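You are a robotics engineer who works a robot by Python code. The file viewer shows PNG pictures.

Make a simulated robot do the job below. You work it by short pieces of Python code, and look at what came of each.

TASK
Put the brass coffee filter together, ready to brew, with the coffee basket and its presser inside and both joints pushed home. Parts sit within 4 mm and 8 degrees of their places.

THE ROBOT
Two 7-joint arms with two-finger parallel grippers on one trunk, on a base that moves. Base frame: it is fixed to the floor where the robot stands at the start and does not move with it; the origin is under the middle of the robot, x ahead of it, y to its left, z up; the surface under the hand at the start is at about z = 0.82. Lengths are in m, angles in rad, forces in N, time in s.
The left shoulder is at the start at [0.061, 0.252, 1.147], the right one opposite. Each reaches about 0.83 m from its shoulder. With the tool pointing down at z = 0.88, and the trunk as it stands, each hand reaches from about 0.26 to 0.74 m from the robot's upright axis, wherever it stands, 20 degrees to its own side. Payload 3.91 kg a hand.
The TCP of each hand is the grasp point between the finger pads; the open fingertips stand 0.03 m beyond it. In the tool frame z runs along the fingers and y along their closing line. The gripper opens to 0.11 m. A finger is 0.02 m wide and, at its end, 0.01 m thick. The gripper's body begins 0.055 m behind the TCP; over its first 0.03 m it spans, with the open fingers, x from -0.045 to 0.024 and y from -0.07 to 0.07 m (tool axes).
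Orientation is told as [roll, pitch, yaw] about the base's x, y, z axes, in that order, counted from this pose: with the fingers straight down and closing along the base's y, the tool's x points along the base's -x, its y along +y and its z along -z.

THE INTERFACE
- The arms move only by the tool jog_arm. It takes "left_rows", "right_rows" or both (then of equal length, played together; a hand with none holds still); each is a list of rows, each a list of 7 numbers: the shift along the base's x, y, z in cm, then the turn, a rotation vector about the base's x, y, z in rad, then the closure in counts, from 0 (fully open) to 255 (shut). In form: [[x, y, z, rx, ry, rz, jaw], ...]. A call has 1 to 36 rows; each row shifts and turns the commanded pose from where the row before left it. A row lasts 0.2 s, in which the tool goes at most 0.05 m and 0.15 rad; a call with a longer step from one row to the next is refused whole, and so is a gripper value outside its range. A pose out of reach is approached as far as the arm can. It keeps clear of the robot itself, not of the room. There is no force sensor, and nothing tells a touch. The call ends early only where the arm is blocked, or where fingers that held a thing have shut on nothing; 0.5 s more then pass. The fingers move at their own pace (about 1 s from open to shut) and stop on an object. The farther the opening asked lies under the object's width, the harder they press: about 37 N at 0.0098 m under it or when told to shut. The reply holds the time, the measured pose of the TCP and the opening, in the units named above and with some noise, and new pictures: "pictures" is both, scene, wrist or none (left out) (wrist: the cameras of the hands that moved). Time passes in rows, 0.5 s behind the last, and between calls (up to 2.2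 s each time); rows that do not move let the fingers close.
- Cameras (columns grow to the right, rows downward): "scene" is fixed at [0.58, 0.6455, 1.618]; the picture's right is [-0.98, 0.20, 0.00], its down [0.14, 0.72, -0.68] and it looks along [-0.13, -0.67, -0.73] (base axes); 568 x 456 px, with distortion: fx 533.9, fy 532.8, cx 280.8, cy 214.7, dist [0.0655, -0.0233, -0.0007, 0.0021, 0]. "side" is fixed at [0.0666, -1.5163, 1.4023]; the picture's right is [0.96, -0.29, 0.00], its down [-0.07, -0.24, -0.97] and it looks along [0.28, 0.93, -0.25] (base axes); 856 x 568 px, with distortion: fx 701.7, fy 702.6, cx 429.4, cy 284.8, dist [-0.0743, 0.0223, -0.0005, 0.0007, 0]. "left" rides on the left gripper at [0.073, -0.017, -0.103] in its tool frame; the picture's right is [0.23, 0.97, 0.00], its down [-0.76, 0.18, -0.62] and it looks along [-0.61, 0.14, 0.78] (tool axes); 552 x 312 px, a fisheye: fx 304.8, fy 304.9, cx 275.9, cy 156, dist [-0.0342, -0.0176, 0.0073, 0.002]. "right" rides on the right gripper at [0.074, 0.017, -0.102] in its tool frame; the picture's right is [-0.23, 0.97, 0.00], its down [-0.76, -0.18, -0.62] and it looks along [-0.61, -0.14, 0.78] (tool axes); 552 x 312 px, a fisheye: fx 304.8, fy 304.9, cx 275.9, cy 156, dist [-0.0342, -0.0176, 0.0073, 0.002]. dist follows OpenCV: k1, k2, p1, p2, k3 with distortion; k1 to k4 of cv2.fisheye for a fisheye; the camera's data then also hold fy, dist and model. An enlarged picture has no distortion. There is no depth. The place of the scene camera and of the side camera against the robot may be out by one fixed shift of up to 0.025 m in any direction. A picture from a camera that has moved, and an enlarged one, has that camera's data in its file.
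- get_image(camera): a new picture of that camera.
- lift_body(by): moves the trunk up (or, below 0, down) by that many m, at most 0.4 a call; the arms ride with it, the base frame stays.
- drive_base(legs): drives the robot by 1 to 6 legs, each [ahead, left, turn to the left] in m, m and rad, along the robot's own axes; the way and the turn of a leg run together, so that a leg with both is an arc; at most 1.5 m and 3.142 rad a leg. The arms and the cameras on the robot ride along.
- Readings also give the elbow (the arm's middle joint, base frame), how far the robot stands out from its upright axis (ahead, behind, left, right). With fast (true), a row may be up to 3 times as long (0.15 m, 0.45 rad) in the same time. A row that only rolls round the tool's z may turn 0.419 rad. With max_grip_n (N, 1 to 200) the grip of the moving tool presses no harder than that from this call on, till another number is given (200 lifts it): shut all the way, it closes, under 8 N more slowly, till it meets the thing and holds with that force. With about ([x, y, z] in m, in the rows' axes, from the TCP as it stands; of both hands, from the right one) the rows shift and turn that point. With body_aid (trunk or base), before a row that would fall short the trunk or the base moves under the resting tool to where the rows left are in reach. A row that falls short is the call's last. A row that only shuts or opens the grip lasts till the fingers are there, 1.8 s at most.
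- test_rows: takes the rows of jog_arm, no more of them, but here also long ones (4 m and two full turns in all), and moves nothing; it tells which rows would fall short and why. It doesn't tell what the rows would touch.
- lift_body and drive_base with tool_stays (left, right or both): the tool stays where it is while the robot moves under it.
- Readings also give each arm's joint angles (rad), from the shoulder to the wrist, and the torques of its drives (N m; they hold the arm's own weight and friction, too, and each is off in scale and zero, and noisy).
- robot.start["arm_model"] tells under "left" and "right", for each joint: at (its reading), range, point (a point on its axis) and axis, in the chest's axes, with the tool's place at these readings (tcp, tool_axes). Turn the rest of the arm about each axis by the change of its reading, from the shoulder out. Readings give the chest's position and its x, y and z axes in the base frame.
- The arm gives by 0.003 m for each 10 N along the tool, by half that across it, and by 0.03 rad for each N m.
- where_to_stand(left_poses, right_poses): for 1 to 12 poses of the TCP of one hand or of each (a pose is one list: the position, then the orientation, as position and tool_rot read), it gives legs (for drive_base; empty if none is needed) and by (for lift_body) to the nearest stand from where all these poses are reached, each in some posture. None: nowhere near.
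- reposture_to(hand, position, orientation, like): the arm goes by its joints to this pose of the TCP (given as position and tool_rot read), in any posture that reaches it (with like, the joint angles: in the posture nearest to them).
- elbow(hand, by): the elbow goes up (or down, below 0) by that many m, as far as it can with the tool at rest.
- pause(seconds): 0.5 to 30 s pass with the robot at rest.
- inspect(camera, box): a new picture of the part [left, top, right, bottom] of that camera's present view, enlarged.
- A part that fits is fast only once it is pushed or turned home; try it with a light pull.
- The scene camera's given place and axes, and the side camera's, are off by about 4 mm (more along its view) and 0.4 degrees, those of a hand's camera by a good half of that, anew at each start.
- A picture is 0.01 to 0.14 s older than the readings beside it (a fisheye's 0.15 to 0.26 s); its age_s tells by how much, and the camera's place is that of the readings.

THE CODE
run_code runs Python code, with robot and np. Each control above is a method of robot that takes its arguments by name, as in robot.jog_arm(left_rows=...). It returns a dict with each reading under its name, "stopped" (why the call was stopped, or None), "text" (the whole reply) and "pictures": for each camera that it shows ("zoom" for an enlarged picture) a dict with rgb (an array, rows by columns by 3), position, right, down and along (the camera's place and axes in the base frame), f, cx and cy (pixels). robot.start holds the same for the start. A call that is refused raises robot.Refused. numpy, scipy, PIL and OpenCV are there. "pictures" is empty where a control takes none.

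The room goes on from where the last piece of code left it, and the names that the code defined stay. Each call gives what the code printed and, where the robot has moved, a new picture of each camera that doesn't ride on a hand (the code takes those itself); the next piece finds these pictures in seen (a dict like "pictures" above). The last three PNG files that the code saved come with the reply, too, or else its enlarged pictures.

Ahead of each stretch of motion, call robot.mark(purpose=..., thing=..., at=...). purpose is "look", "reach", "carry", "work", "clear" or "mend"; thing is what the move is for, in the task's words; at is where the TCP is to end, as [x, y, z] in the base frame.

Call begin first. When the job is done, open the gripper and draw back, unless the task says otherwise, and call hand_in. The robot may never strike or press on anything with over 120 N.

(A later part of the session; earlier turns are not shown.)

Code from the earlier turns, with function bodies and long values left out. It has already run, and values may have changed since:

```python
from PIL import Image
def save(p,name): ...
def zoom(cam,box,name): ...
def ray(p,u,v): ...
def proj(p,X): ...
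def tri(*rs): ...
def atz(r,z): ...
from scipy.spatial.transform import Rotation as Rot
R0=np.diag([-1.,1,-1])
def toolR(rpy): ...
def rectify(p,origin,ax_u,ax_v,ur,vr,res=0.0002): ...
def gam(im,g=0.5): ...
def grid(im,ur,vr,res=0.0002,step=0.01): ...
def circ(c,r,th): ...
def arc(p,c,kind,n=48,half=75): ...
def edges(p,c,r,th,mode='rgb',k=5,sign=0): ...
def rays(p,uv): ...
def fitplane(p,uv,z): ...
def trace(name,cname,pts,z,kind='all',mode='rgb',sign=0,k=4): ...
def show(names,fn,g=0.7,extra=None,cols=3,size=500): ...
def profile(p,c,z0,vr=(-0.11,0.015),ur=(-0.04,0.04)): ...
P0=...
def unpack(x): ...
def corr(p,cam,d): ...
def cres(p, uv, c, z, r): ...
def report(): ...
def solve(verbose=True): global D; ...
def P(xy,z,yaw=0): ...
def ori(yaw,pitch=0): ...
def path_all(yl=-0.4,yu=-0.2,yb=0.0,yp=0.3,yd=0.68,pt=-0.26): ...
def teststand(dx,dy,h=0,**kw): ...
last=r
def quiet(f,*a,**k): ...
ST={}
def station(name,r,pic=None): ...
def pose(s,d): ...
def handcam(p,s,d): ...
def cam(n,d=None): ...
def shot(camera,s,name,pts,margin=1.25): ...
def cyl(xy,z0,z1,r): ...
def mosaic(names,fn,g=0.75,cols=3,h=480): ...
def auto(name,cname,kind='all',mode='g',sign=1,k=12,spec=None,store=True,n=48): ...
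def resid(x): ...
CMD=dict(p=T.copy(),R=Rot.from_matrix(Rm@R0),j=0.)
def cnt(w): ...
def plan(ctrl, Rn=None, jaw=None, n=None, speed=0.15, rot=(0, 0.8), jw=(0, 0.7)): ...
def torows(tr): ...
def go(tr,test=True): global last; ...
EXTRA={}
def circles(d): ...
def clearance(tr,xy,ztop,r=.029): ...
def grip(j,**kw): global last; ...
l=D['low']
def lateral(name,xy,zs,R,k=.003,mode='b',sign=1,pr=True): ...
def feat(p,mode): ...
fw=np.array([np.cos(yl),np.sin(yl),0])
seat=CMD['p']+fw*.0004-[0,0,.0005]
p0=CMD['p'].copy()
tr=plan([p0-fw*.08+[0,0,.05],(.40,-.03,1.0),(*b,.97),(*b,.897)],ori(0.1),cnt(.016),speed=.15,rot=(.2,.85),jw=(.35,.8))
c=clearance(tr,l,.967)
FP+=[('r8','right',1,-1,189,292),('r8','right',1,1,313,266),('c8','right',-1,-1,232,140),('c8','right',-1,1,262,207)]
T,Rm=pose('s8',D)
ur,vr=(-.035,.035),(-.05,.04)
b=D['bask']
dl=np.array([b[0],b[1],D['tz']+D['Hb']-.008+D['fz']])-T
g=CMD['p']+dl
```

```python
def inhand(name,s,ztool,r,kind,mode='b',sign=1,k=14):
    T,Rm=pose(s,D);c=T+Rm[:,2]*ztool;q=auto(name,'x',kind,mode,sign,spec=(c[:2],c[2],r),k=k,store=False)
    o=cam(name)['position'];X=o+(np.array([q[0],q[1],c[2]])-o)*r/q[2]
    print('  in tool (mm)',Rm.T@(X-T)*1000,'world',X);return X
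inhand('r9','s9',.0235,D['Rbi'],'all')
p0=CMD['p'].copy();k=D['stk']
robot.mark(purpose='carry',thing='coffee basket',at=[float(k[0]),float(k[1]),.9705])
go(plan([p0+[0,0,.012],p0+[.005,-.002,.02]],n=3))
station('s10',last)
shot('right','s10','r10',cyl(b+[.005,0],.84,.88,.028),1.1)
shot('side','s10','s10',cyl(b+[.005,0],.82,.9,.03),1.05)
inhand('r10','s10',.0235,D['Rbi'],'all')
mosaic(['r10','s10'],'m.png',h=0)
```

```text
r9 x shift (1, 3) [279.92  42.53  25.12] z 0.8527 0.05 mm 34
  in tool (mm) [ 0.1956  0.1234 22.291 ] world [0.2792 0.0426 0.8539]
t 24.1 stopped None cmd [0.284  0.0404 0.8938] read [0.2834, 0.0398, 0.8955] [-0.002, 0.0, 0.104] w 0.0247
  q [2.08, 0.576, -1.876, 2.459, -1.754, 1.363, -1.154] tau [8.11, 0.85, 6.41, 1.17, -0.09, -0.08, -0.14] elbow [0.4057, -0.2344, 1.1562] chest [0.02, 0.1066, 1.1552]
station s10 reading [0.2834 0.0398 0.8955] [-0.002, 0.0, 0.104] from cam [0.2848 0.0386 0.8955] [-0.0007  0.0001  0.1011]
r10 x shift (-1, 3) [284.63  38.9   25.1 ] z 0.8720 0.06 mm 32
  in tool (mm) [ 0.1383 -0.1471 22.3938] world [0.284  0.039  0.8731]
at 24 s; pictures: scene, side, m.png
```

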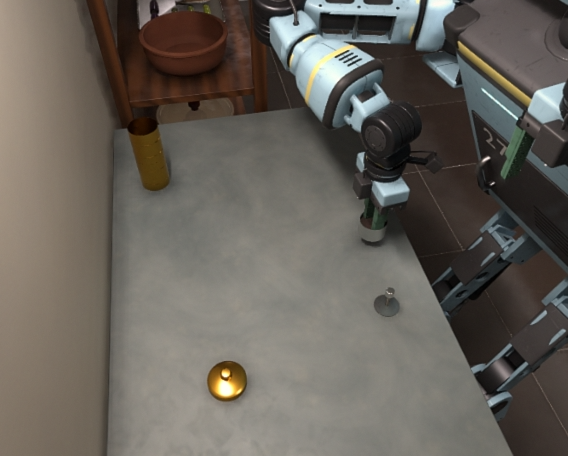

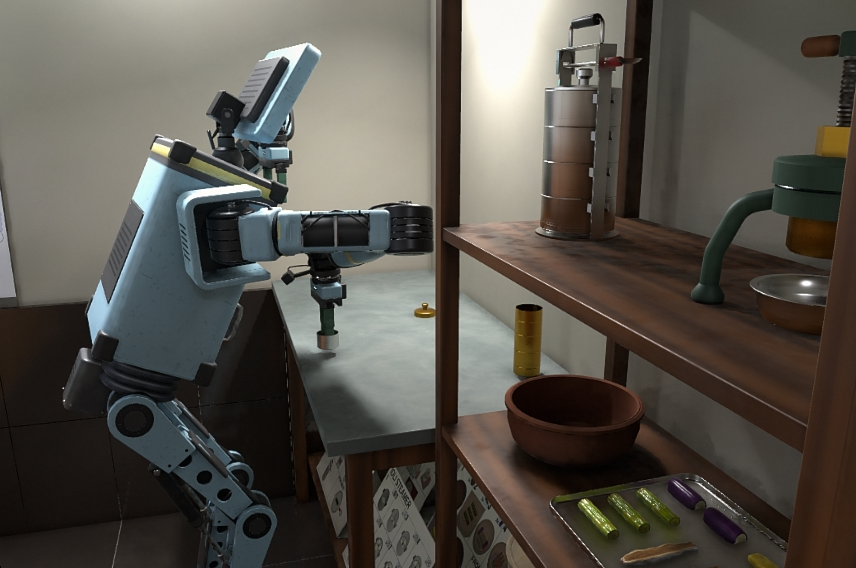

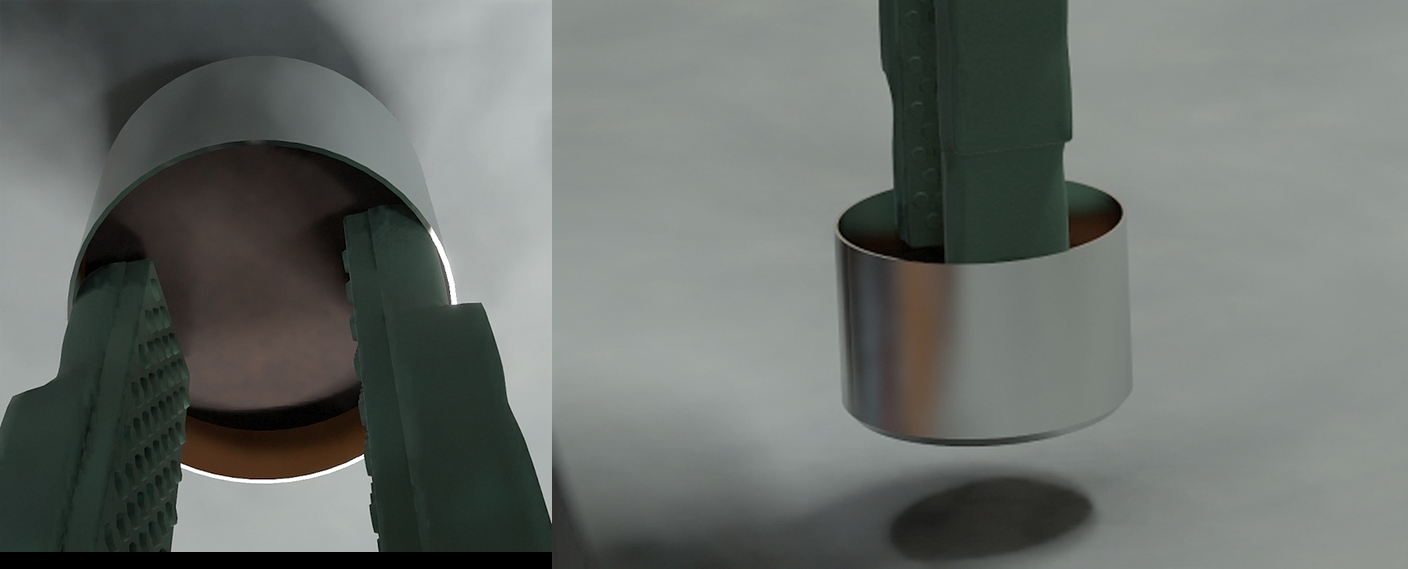

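```python
p0=CMD['p'].copy();g=np.array([k[0]-.0003,k[1]+.0005,1.030])
tr=plan([p0+[.05,-.02,.10],(.55,-.13,1.08),(g[0],g[1],1.075),g],ori(-.35),speed=.125,rot=(.1,.85))
print(np.array([t[0] for t in tr]))
assert all(t[0][2]>1.029 for t in tr if np.hypot(*(t[0][:2]-k))<.1)
go(tr)
save(station('s11',last),'w.png')
shot('right','s11','r11',cyl(k,.95,1.012,.03),1.05)
shot('side','s11','s11',cyl(k,.945,1.012,.032),1.05)
shot('scene','s11','c11',cyl(k,.95,1.012,.031),1.0)
inhand('r11','s11',.0235,D['Rbi'],'all')
mosaic(['r11','s11','c11'],'m.png',h=0)
for n in('s11','c11','r11'):
    lateral(n,k,[.952,.957,.962],.0289,mode='y');lateral(n,k,[.979,.983,.99,1.0,1.004],.0256,mode='rgb',sign=0)
auto('r11','stk_in',(-60,60),k=14,store=False)
```

```text
[[ 0.2854  0.0399  0.8964]
 [ 0.2896  0.038   0.9037]
 [ 0.2974  0.0341  0.9149]
 [ 0.3093  0.0276  0.9289]
 [ 0.3254  0.0182  0.9444]
 [ 0.3455  0.0061  0.9606]
 [ 0.3692 -0.0085  0.9768]
 [ 0.3958 -0.0252  0.9925]
 [ 0.4247 -0.0435  1.0072]
 [ 0.4553 -0.0628  1.0205]
 [ 0.4867 -0.0826  1.0322]
 [ 0.5182 -0.1024  1.0419]
 [ 0.5492 -0.1217  1.0495]
 [ 0.5787 -0.1399  1.0548]
 [ 0.6061 -0.1566  1.0575]
 [ 0.6306 -0.1712  1.0576]
 [ 0.6513 -0.1835  1.0549]
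 [ 0.6674 -0.1927  1.0491]
 [ 0.6773 -0.1982  1.0407]
 [ 0.6804 -0.1999  1.0329]
 [ 0.6806 -0.2001  1.03  ]]
t 28.6 stopped None cmd [ 0.6806 -0.2001  1.03  ] read [0.6821, -0.1996, 1.0297] [0.004, 0.003, -0.347] w 0.025
  q [2.213, 0.731, -1.717, 0.908, -1.443, 1.644, -2.429] tau [13.9, -1.35, 7.38, -0.91, -0.15, -0.18, -0.01] elbow [0.3863, -0.2817, 1.1958] chest [0.0199, 0.1066, 1.1558]
station s11 reading [ 0.6821 -0.1996  1.0297] [0.004, 0.003, -0.347] from cam [ 0.6815 -0.1987  1.0291] [ 0.0038  0.003  -0.3461]
r11 x shift (1, 4) [ 682.3  -199.39   25.07] z 1.0059 0.04 mm 36
  in tool (mm) [-0.0691  0.017  22.508 ] world [ 0.6818 -0.1991  1.0069]
s11 u [ 0.9  -0.43] z [0.952 0.957 0.962] off [-0.01  0.   -0.03] R [28.71 28.72 28.71]
s11 u [ 0.9  -0.43] z [0.979 0.983 0.99  1.    1.004] off [ 0.82  0.98  0.16  2.32 -0.86] R [23.76 23.58 22.96 24.92 23.64]
c11 u [-0.99 -0.12] z [0.952 0.957 0.962] off [-0.18 -0.17 -0.07] R [28.58 28.61 28.41]
c11 u [-0.99 -0.12] z [0.979 0.983 0.99  1.    1.004] off [0.19 0.17 0.15 0.12 0.56] R [25.69 25.69 25.69 25.68 25.26]
r11 u [-0.58 -0.82] z [0.952 0.957 0.962] off [-0.95 -0.98 -0.96] R [27.71 28.04 28.28]
r11 u [-0.58 -0.82] z [0.979 0.983 0.99  1.    1.004] off [-1.62 -1.61 -0.48 -1.65 -1.58] R [25.62 25.59 24.49 24.56 24.64]
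r11 stk_in shift (5, 5) [ 681.8  -200.06   27.82] z 0.9663 0.01 mm 16
at 29 s; pictures: scene, side, w.png, m.png
```

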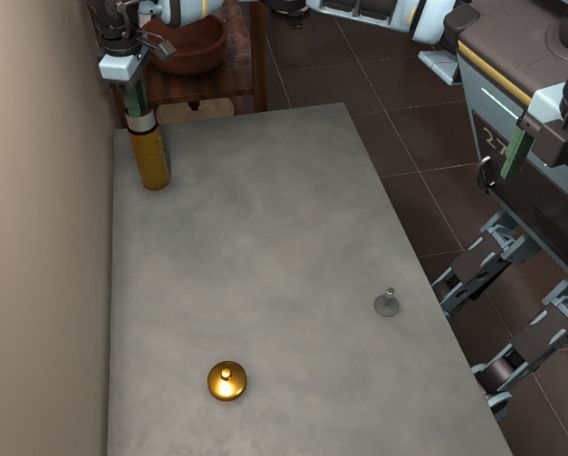

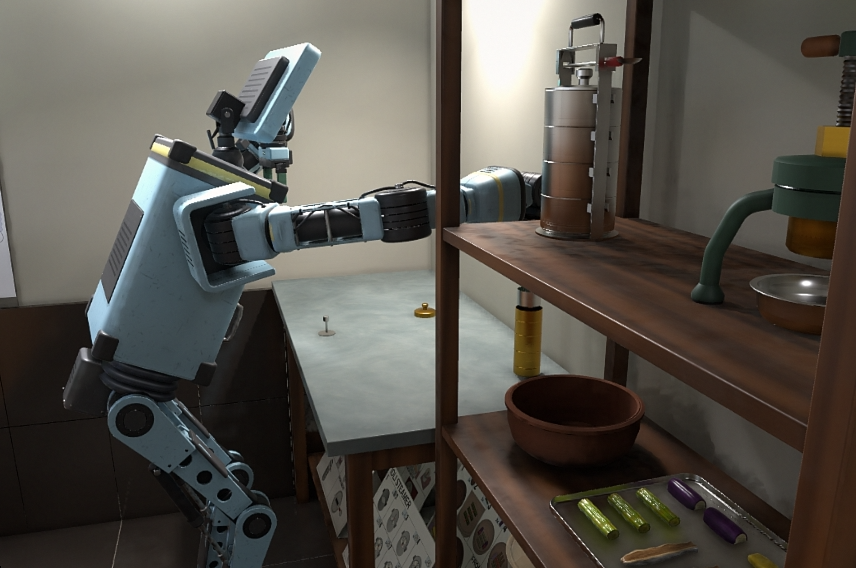

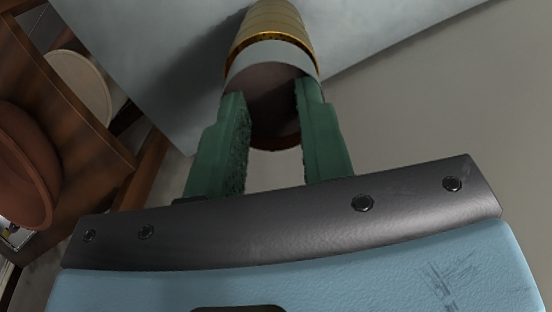

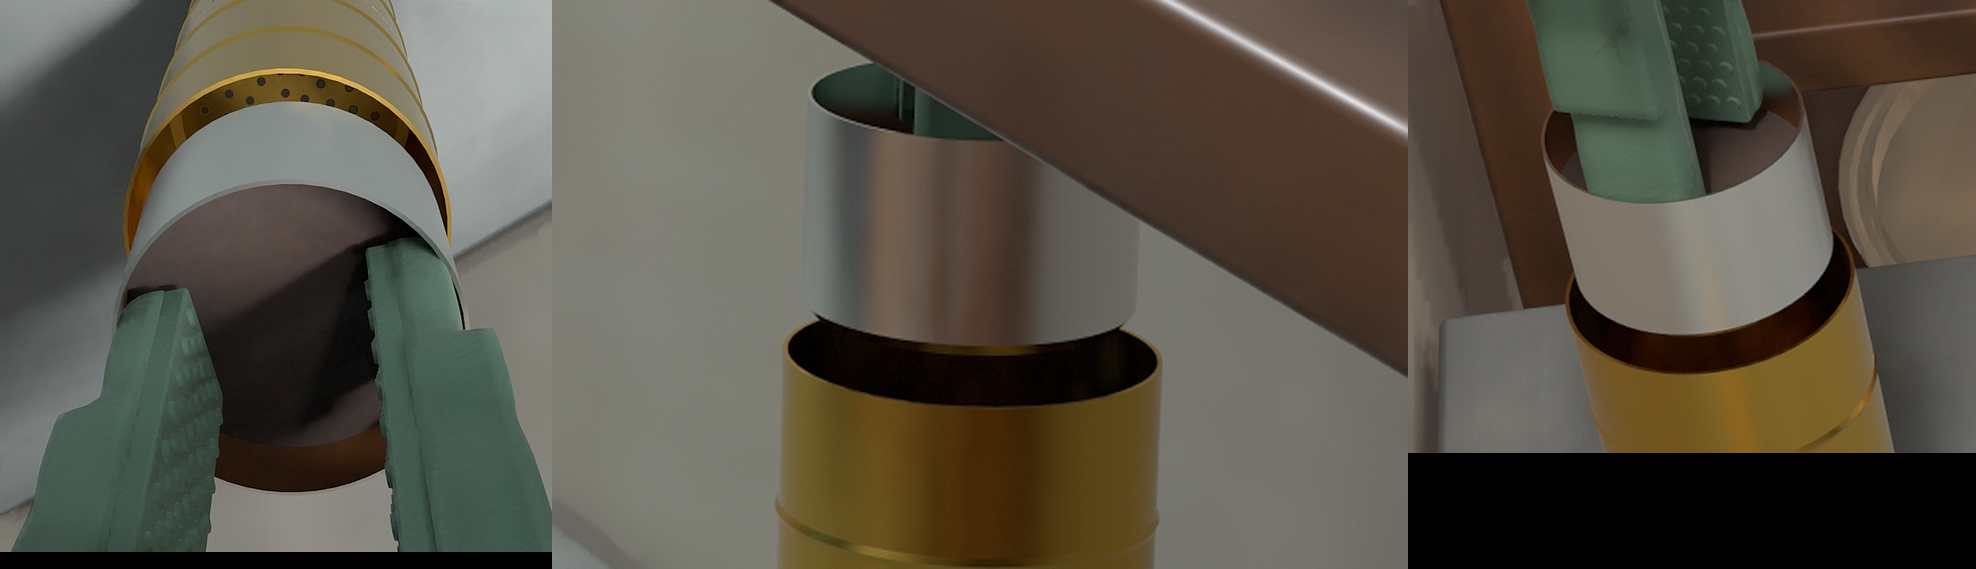

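```python
for uv,r_ in(((170,128),.0281),((186,125),.0255)):
    o,d=ray(cam('r11'),*uv);e=o[:2]-np.array([.6818,-.2001]);t=np.roots([d[:2]@d[:2],2*e@d[:2],e@e-r_**2]).max();print('floor z',(o+t*d)[2])
o,d=ray(cam('r1_up'),281,287);e=o[:2]-D['up'];t=np.roots([d[:2]@d[:2],2*e@d[:2],e@e-.0281**2]).max();print('floor depth',D['tz']+D['Hu']-(o+t*d)[2])
p0=CMD['p'].copy();g=p0+[.0005,-.0007,0];g[2]=.9695
go(plan([(g[0],g[1],1.028),(g[0],g[1],1.025),(g[0],g[1],1.01),g],n=9))
save(station('s12',last),'w.png')
shot('right','s12','r12',cyl(k,.94,.975,.03),1.05)
shot('side','s12','s12',cyl(k,.93,.99,.032),1.05)
shot('scene','s12','c12',cyl(k,.94,.99,.031),1.0)
mosaic(['r12','s12','c12'],'m.png',h=0)
inhand('r12','s12',.0045,D['Ri'],(-55,55),'g')
lateral('s12',k,[.935,.952,.957,.962],.0289,mode='y');
```

```text
floor z 0.8948205613132099
floor z 0.8872720171297599
floor depth 0.07053368150993256
t 30.7 stopped None cmd [ 0.6811 -0.2008  0.9695] read [0.6814, -0.2014, 0.9709] [0.004, 0.003, -0.347] w 0.025
  q [2.135, 0.747, -1.768, 0.939, -1.429, 1.522, -2.419] tau [13.37, -0.52, 7.45, -0.57, -0.09, -0.17, -0.09] elbow [0.3829, -0.2891, 1.168] chest [0.0209, 0.107, 1.1545]
station s12 reading [ 0.6814 -0.2014  0.9709] [0.004, 0.003, -0.347] from cam [ 0.6824 -0.2014  0.9695] [ 0.0046  0.0026 -0.3486]
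r12 x shift (-7, -2) [ 681.39 -202.04   28.24] z 0.9657 0.01 mm 12
  in tool (mm) [ 0.5757 -0.7151  4.0277] world [ 0.6811 -0.2019  0.9662]
s12 u [ 0.9  -0.43] z [0.935 0.952 0.957 0.962] off [0.05 0.04 0.03 0.01] R [28.69 28.7  28.69 28.73]
at 31 s; pictures: scene, side, w.png, m.png
```

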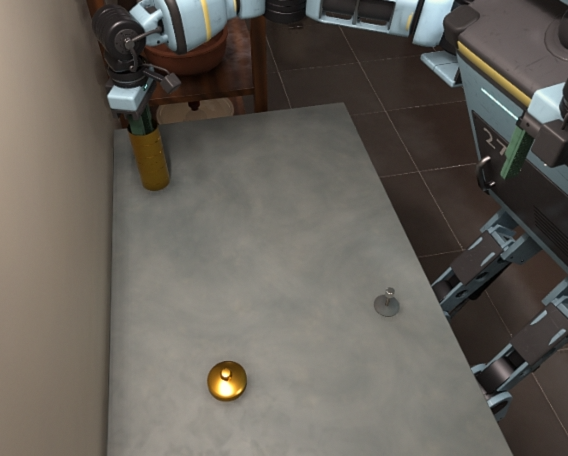

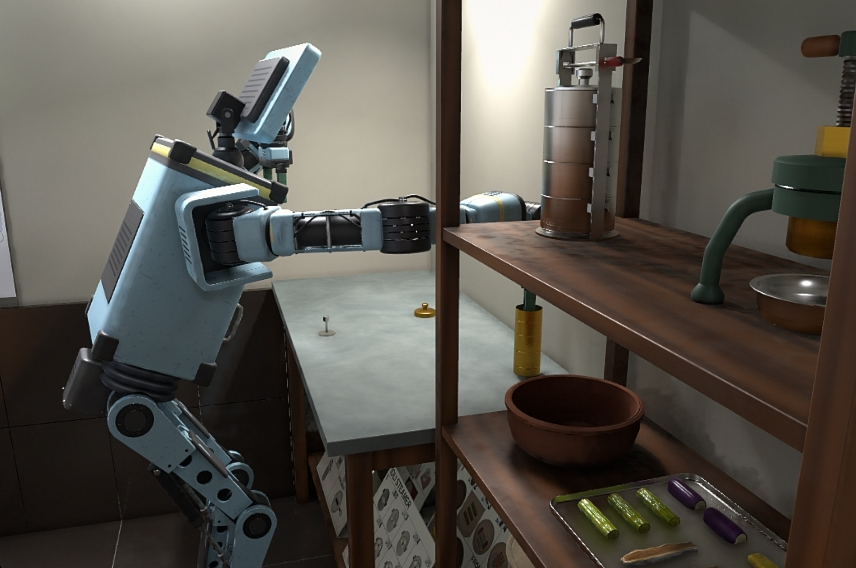

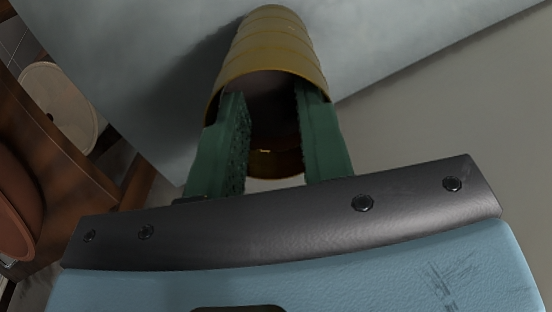

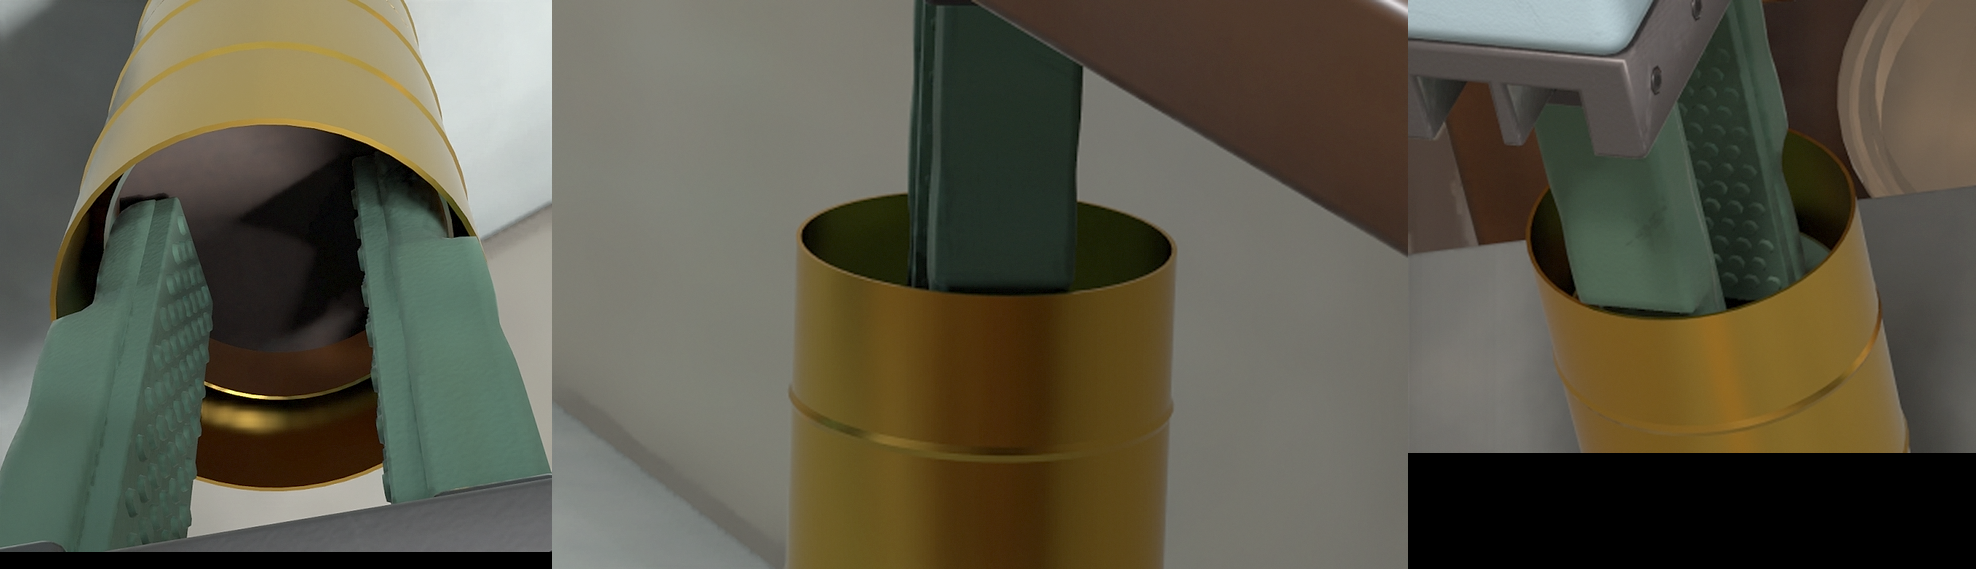

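```python
robot.mark(purpose='clear',thing='coffee basket',at=CMD['p'].tolist())
grip(cnt(.019))
save(station('s13',last),'w.png')
shot('right','s13','r13',cyl(k,.94,.975,.03),1.05)
shot('side','s13','s13',cyl(k,.82,.99,.032),1.05)
shot('scene','s13','c13',cyl(k,.94,.99,.031),1.0)
mosaic(['r13','s13','c13'],'m.png',h=0,g=.6)
lateral('s13',k,[.935,.952,.957,.962],.0289,mode='y')
pp=D['press'];shot('side','s13','s13p',cyl(pp,.82,.87,.025),1.1)
Image.fromarray(profile(cam('s13p'),pp,D['tz'],vr=(-.06,.015))).resize((800,750)).save('prof.png')
```

```text
t 31.3 grip 211 asked 0.0190 w 0.0189 None [0.6815, -0.2007, 0.9693] [0.004, 0.002, -0.347] tau [13.72, -1.34, 7.0, -0.33, -0.09, -0.02, -0.06]
station s13 reading [ 0.6815 -0.2007  0.9693] [0.004, 0.002, -0.347] from cam [ 0.6832 -0.2007  0.9721] [ 0.0031  0.0016 -0.3467]
s13 u [ 0.9  -0.43] z [0.935 0.952 0.957 0.962] off [ 0.01 -0.06 -0.09 -0.06] R [28.53 28.6  28.61 28.6 ]
at 31 s; pictures: scene, side, w.png, m.png, prof.png
```

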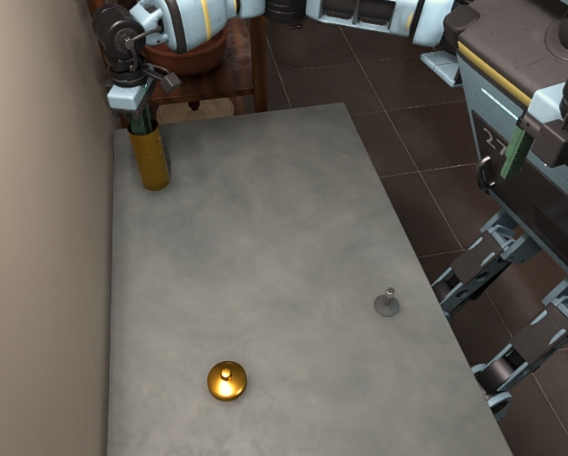

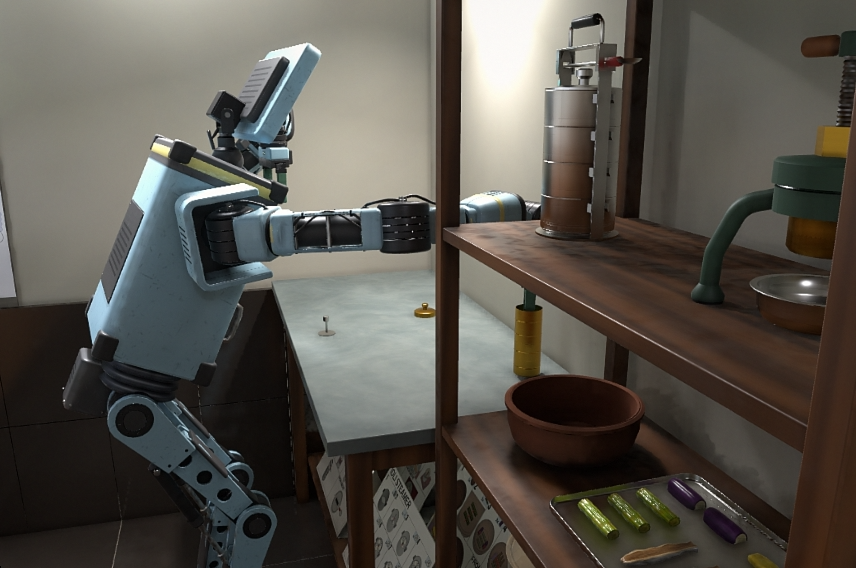

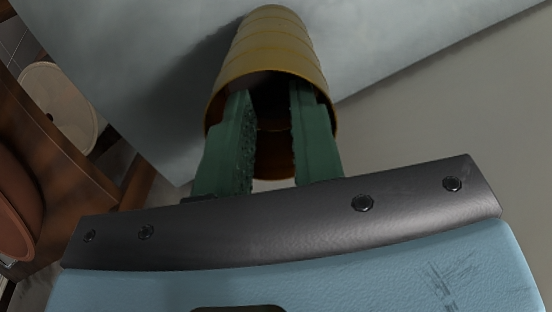

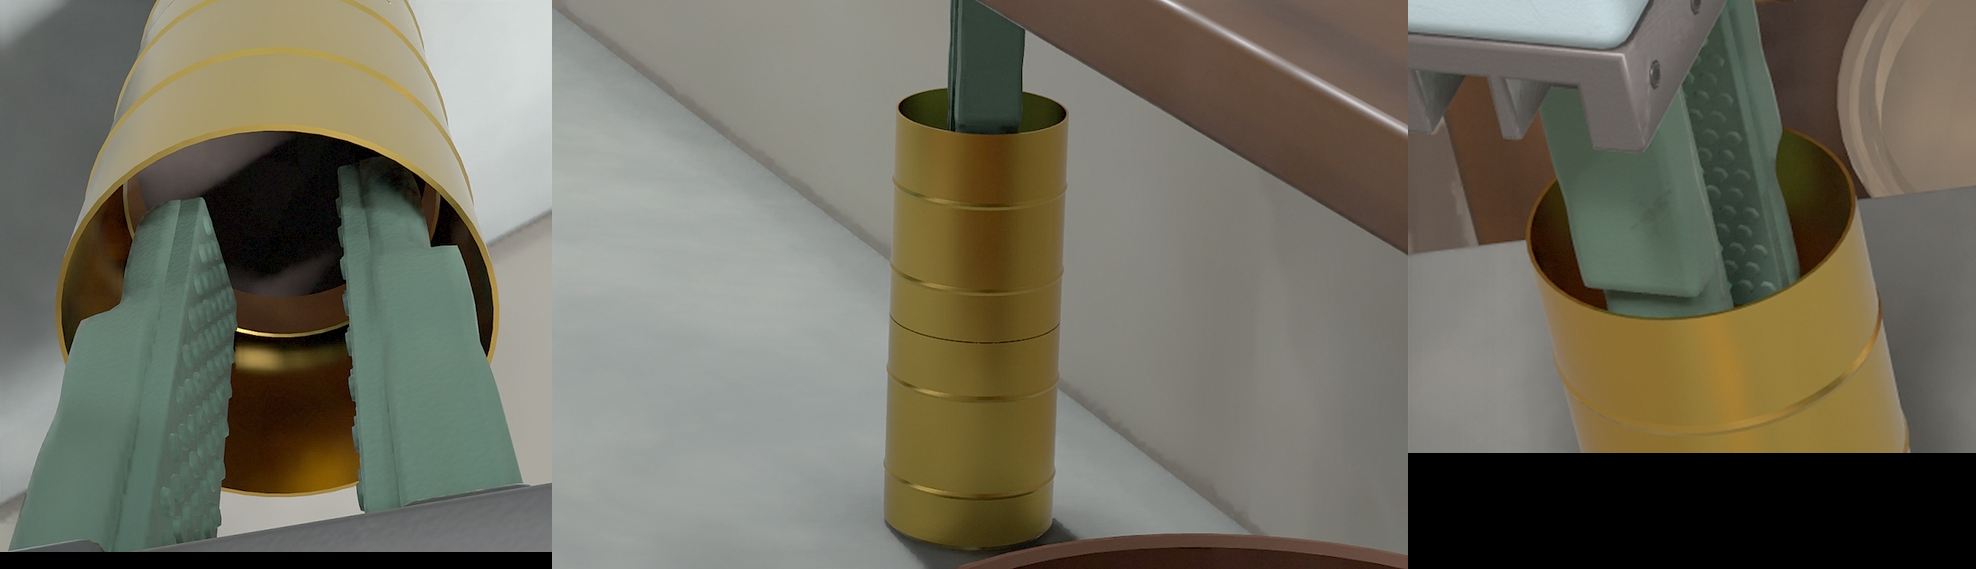

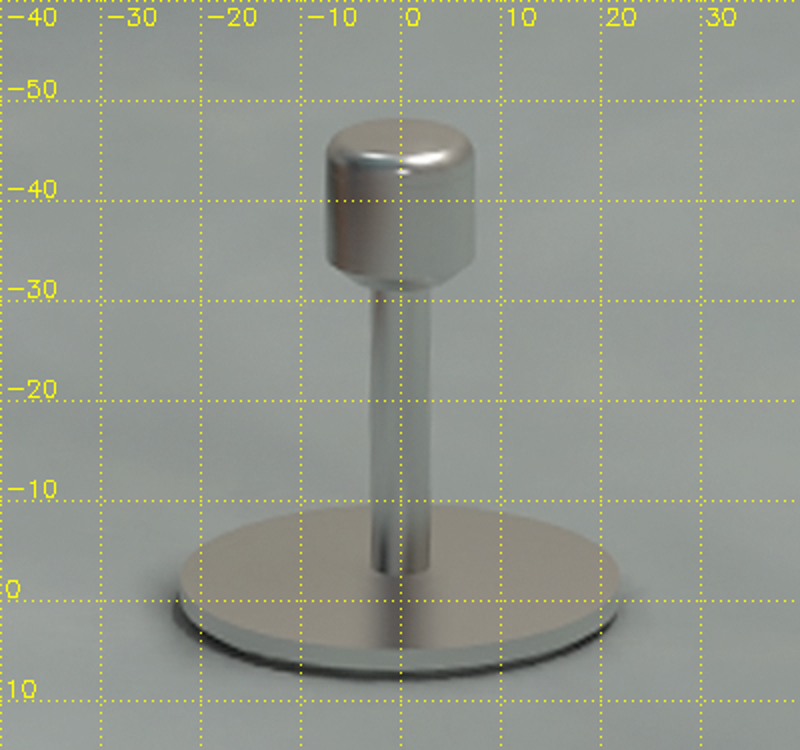

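```python
X=inhand('r13','s13',.0045,D['Ri'],(-100,100),'g')
p=cam('r13');q,_=fitplane(p,np.array([(126,200),(132,232),(240,329),(290,335),(340,327),(437,205),(435,225)],float),.929)
o=p['position'];Xb=o+(np.array([q[0],q[1],.929])-o)*.02525/q[2];print('basket rim relative to mouth (mm)',(Xb-X)*1000)
p0=CMD['p'].copy();g=np.array([pp[0],pp[1],.903])
tr=plan([p0+[0,0,.03],p0+[0,0,.06],p0+[0,0,.085],p0+[0,0,.11],(.42,.07,1.03),(*pp,.97),g],ori(.3),cnt(.042),speed=.15,rot=(.25,.9),jw=(.35,.7))
print(np.array([t[0] for t in tr]))
```

```text
r13 x shift (-6, 0) [ 682.15 -201.5    28.41] z 0.9662 0.03 mm 25
  in tool (mm) [ 0.6038 -0.6454  3.4076] world [ 0.6815 -0.2011  0.9673]
basket rim relative to mouth (mm) [  0.5013   0.1041 -38.2239]
[[ 0.6811 -0.2008  0.9727]
 [ 0.6811 -0.2008  0.9824]
 [ 0.6809 -0.2005  0.9982]
 [ 0.6776 -0.1971  1.0193]
 [ 0.6631 -0.1822  1.0358]
 [ 0.6414 -0.1596  1.0423]
 [ 0.6162 -0.1335  1.0438]
 [ 0.5886 -0.1049  1.0421]
 [ 0.5593 -0.0744  1.0381]
 [ 0.5288 -0.0428  1.0323]
 [ 0.4978 -0.0107  1.0249]
 [ 0.467   0.0212  1.0162]
 [ 0.4371  0.0523  1.0062]
 [ 0.4086  0.0819  0.9953]
 [ 0.3822  0.1092  0.9834]
 [ 0.3586  0.1337  0.9706]
 [ 0.3384  0.1546  0.9572]
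 [ 0.3223  0.1714  0.9431]
 [ 0.311   0.1831  0.9288]
 [ 0.3051  0.1892  0.9155]
 [ 0.3034  0.191   0.9062]
 [ 0.3033  0.1911  0.903 ]]
at 31 s; pictures: none, as the robot has not moved
```

```python
robot.mark(purpose='clear',thing='coffee basket',at=(p0+[0,0,.05]).tolist())
robot.mark(purpose='reach',thing='presser',at=[float(pp[0]),float(pp[1]),.878])
go(tr)
save(station('s14',last),'w.png')
shot('right','s14','r14',cyl(pp,.82,.88,.028),1.1)
shot('side','s14','s14',cyl(pp,.82,.90,.03),1.05)
shot('scene','s14','c14',cyl(pp,.82,.885,.03),1.05)
mosaic(['r14','s14','c14'],'m.png',h=0)
T,Rm=pose('s14',D)
for n in('r14','c14','s14'):
    print(n,'knob top',proj(cam(n),np.array([*pp,D['tz']+.0463])),'fingers',proj(cam(n),[T+Rm@[sx*D['fw'],sy*(D['fy']-.055+ST['s14']['w']/2),D['fz']] for sy in(-1,1) for sx in(-1,1)]).round().tolist())
auto('r14','disc',(-100,100),'lin',-1,k=14,store=False)
```

```text
t 36.2 stopped None cmd [0.3033 0.1911 0.903 ] read [0.3028, 0.1909, 0.9031] [-0.003, 0.002, 0.306] w 0.0409
  q [2.094, 0.129, -1.799, 1.998, -1.593, 1.342, -1.388] tau [10.77, 0.36, 8.45, 0.06, 0.03, 0.12, -0.17] elbow [0.4162, -0.0843, 1.1627] chest [0.0208, 0.107, 1.1548]
station s14 reading [0.3028 0.1909 0.9031] [-0.003, 0.002, 0.306] from cam [0.3045 0.1911 0.9048] [-0.0019  0.0012  0.3043]
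r14 knob top [[277.5771 321.8076]] fingers [[154.0, 434.0], [113.0, 321.0], [432.0, 378.0], [412.0, 256.0]]
c14 knob top [[291.4262 190.5555]] fingers [[195.0, 111.0], [271.0, 75.0], [320.0, 264.0], [397.0, 225.0]]
s14 knob top [[421.7416 252.0635]] fingers [[523.0, 229.0], [426.0, 246.0], [418.0, 174.0], [323.0, 191.0]]
r14 disc shift (0, 7) [304.44 191.1   22.13] z 0.8217 0.02 mm 25
at 36 s; pictures: scene, side, w.png, m.png
```

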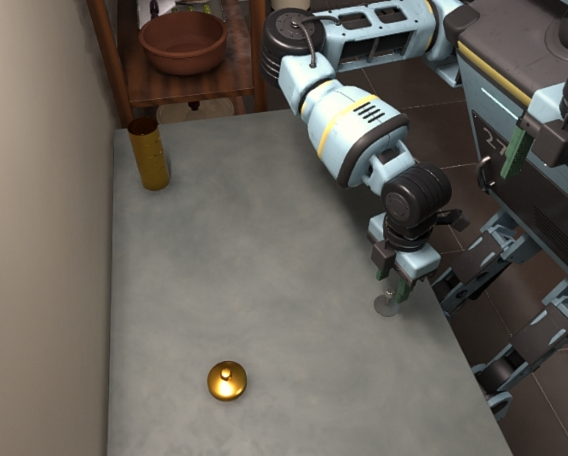

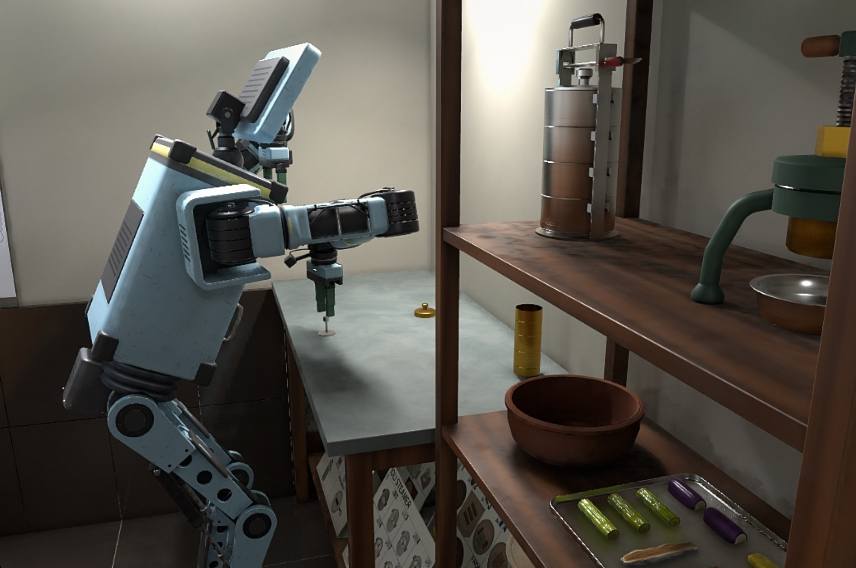

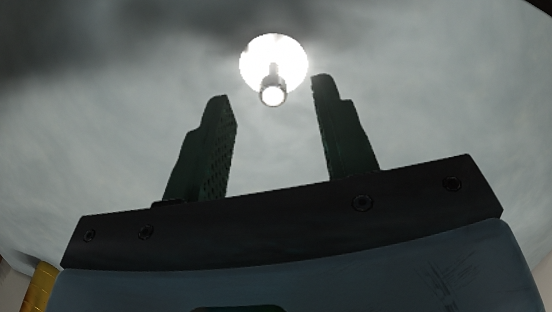

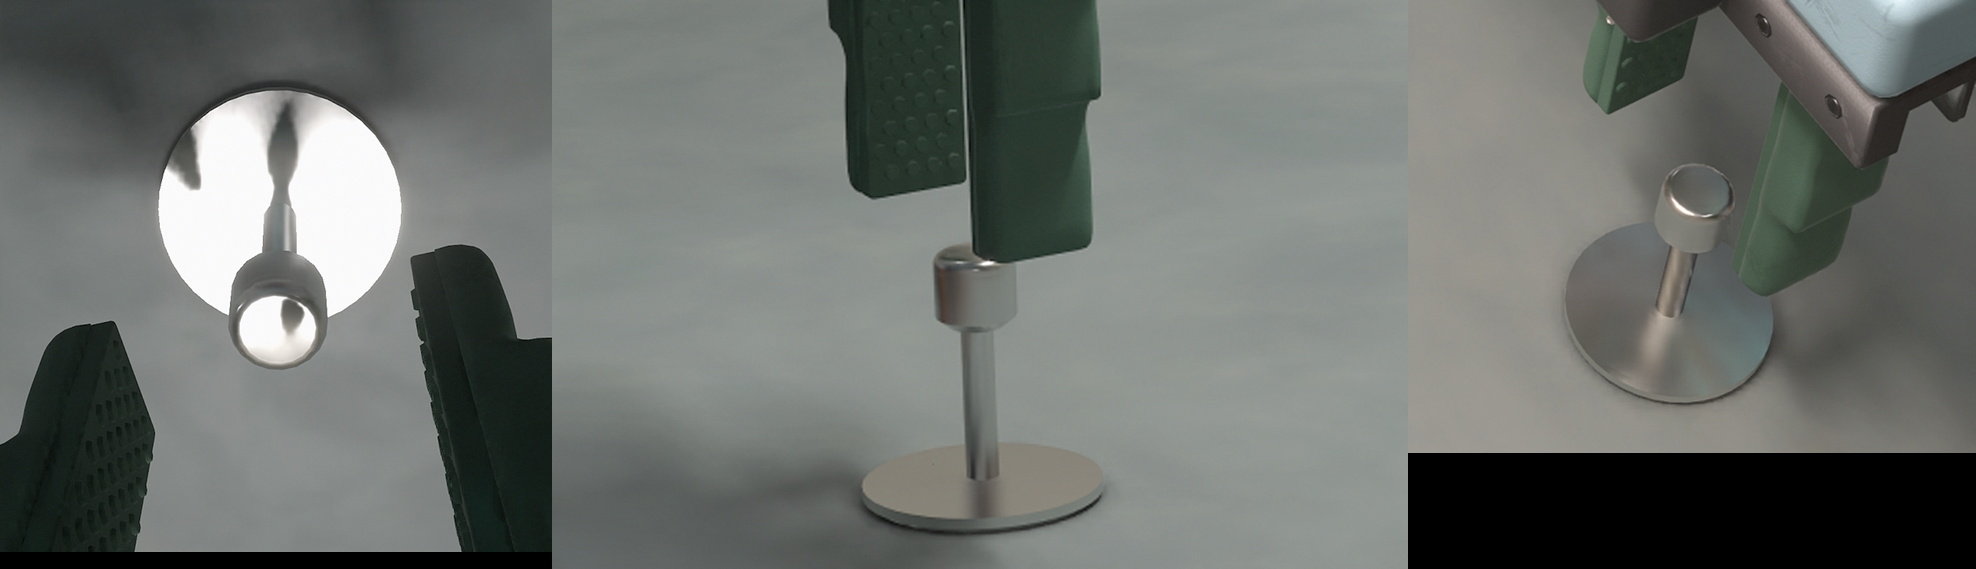

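```python
g=CMD['p']+[.0003,0,-.0255]
go(plan([g],jaw=cnt(.03),n=4))
w=grip(255,max_grip_n=20)
assert .011<w<.017
station('s15',last);shot('right','s15','r15',cyl(pp,.82,.87,.026),1.1)
p0=CMD['p'].copy();g=np.array([k[0]+.0001,k[1]-.0004,1.0335])
tr=plan([p0+[0,0,.08],(.45,.04,1.06),(g[0]-.04,g[1]+.04,1.07),(g[0],g[1],1.07),g],ori(-.35),speed=.145,rot=(.15,.85))
assert all(t[0][2]>1.033 for t in tr if np.hypot(*(t[0][:2]-k))<.1)
robot.mark(purpose='carry',thing='presser',at=[float(k[0]),float(k[1]),.975])
go(tr)
save(station('s16',last),'w.png')
shot('right','s16','r16',cyl(k,.95,1.02,.03),1.05)
shot('side','s16','s16',cyl(k,.945,1.012,.032),1.05)
shot('scene','s16','c16',cyl(k,.95,1.012,.031),1.0)
mosaic(['r16','s16','c16'],'m.png',h=0)
auto('r16','stk_in',(-70,70),k=14,store=False)
for n in('r16','s16','c16'): auto(n,'x','all','b',-1,spec=(k,.9755,.0221),k=14,store=False)
```

```text
t 37.2 stopped None cmd [0.3036 0.1911 0.8775] read [0.3051, 0.1905, 0.8798] [-0.005, 0.002, 0.306] w 0.0308
  q [2.053, 0.124, -1.843, 1.981, -1.649, 1.316, -1.388] tau [9.36, 0.43, 8.25, 0.59, -0.22, -0.24, -0.07] elbow [0.4159, -0.0848, 1.1486] chest [0.0208, 0.107, 1.1548]
t 38.6 grip 255 asked 0.0000 w 0.0138 None [0.3048, 0.1905, 0.8797] [-0.003, 0.002, 0.306] tau [10.54, 0.91, 8.02, 0.32, -0.01, -0.08, -0.14]
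station s15 reading [0.3048 0.1905 0.8797] [-0.003, 0.002, 0.306] from cam [0.3055 0.1903 0.8788] [-0.0018  0.0024  0.3045]
t 43.4 stopped None cmd [ 0.681  -0.201   1.0335] read [0.68, -0.2013, 1.0346] [0.001, -0.002, -0.349] w 0.0138
  q [2.232, 0.731, -1.735, 0.902, -1.435, 1.646, -2.431] tau [13.68, -2.17, 7.06, -1.04, 0.04, -0.06, -0.16] elbow [0.3844, -0.2822, 1.1957] chest [0.0202, 0.105, 1.1547]
station s16 reading [ 0.68   -0.2013  1.0346] [0.001, -0.002, -0.349] from cam [ 0.6831 -0.2021  1.0346] [ 0.0007 -0.0016 -0.3498]
r16 stk_in shift (0, 4) [ 681.55 -200.95   28.24] z 0.9663 0.01 mm 18
r16 x shift (-4, 13) [ 682.43 -202.51   22.38] z 0.9755 0.03 mm 36
s16 x shift (1, 6) [ 680.33 -203.33   22.28] z 0.9755 0.14 mm 29
c16 x shift (-1, -4) [ 681.01 -201.76   22.02] z 0.9755 0.05 mm 29
at 43 s; pictures: scene, side, w.png, m.png
```

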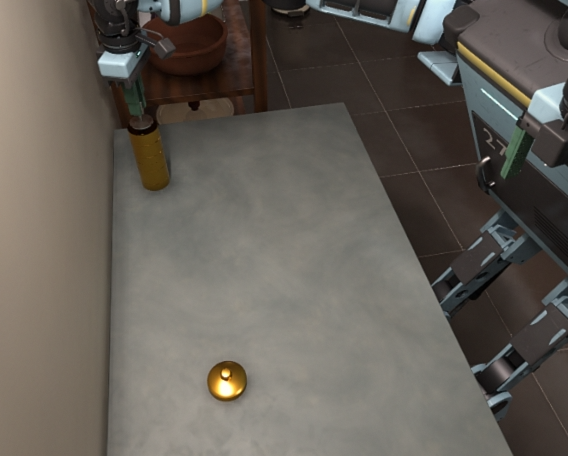

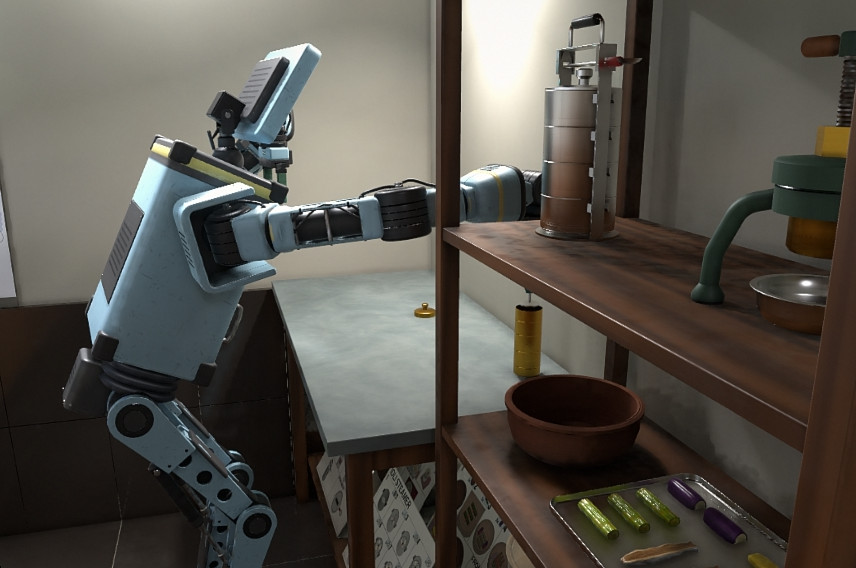

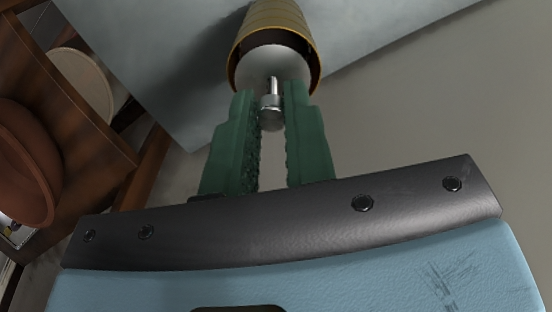

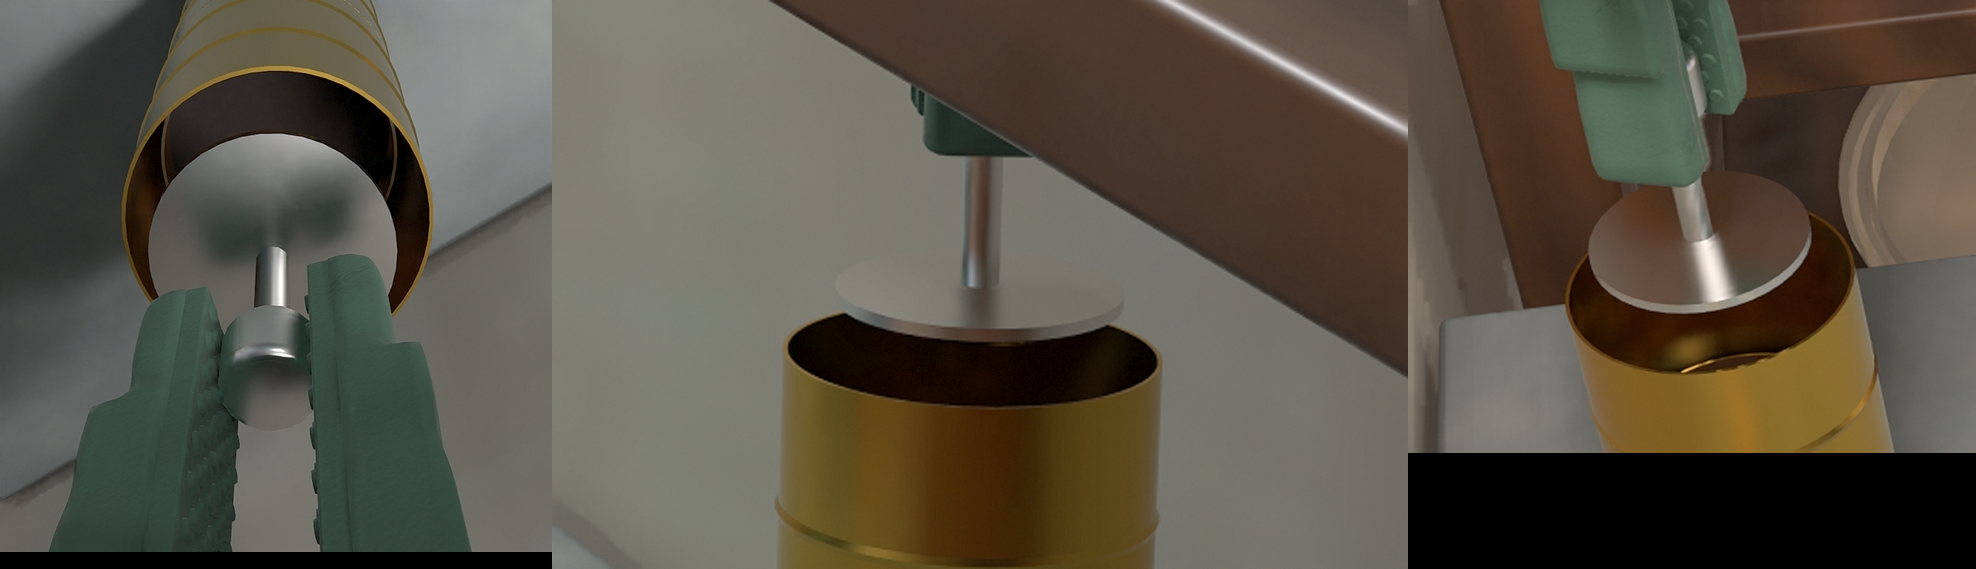

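```python
p0=CMD['p'].copy();g=p0+[.0001,.0009,0];g[2]=.9738
go(plan([(g[0],g[1],1.028),(g[0],g[1],1.02),(g[0],g[1],1.0),g],n=8))
save(station('s17',last),'w.png')
shot('right','s17','r17',cyl(k,.94,.975,.03),1.05)
shot('side','s17','s17',cyl(k,.945,1.012,.032),1.05)
shot('scene','s17','c17',cyl(k,.94,.99,.031),1.0)
mosaic(['r17','s17','c17'],'m.png',h=0,g=.6)
inhand('r17','s17',.0095,D['Ri'],(-100,100),'g');inhand('r16','s16',.068,D['Ri'],(-100,100),'g')
lateral('s17',k,[.952,.957,.962],.0289,mode='y')
ims=[]
for s,n in(('s15','r15'),('s16','r16'),('s17','r17')):
    T,Rm=pose(s,D);ur,vr=(-.03,.03),(-.01,.12)
    ims.append(grid(gam(rectify(cam(n),T,Rm[:,1],Rm[:,2],ur,vr)),ur,vr))
Image.fromarray(np.hstack(ims)).save('prof.png')
```

```text
t 45.3 stopped None cmd [ 0.6811 -0.2001  0.9738] read [0.6802, -0.2019, 0.975] [0.003, -0.001, -0.35] w 0.0138
  q [2.143, 0.752, -1.77, 0.948, -1.431, 1.529, -2.41] tau [11.88, -1.37, 5.82, -0.63, -0.03, -0.05, -0.1] elbow [0.3837, -0.2886, 1.1732] chest [0.0202, 0.106, 1.1555]
station s17 reading [ 0.6802 -0.2019  0.975 ] [0.003, -0.001, -0.35] from cam [ 0.682  -0.2018  0.9763] [ 0.0014 -0.0032 -0.351 ]
r17 x shift (5, 1) [ 681.81 -201.43   28.28] z 0.9662 0.02 mm 26
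  in tool (mm) [-0.1121  0.708   8.8833] world [ 0.6815 -0.2012  0.9668]
r16 x shift (3, -4) [ 681.47 -200.9    28.19] z 0.9666 0.01 mm 25
  in tool (mm) [ 0.6288  0.7189 67.6035] world [ 0.6813 -0.2008  0.967 ]
s17 u [ 0.9  -0.43] z [0.952 0.957 0.962] off [-0.03 -0.02 -0.05] R [28.71 28.72 28.73]
at 45 s; pictures: scene, side, w.png, m.png, prof.png
```

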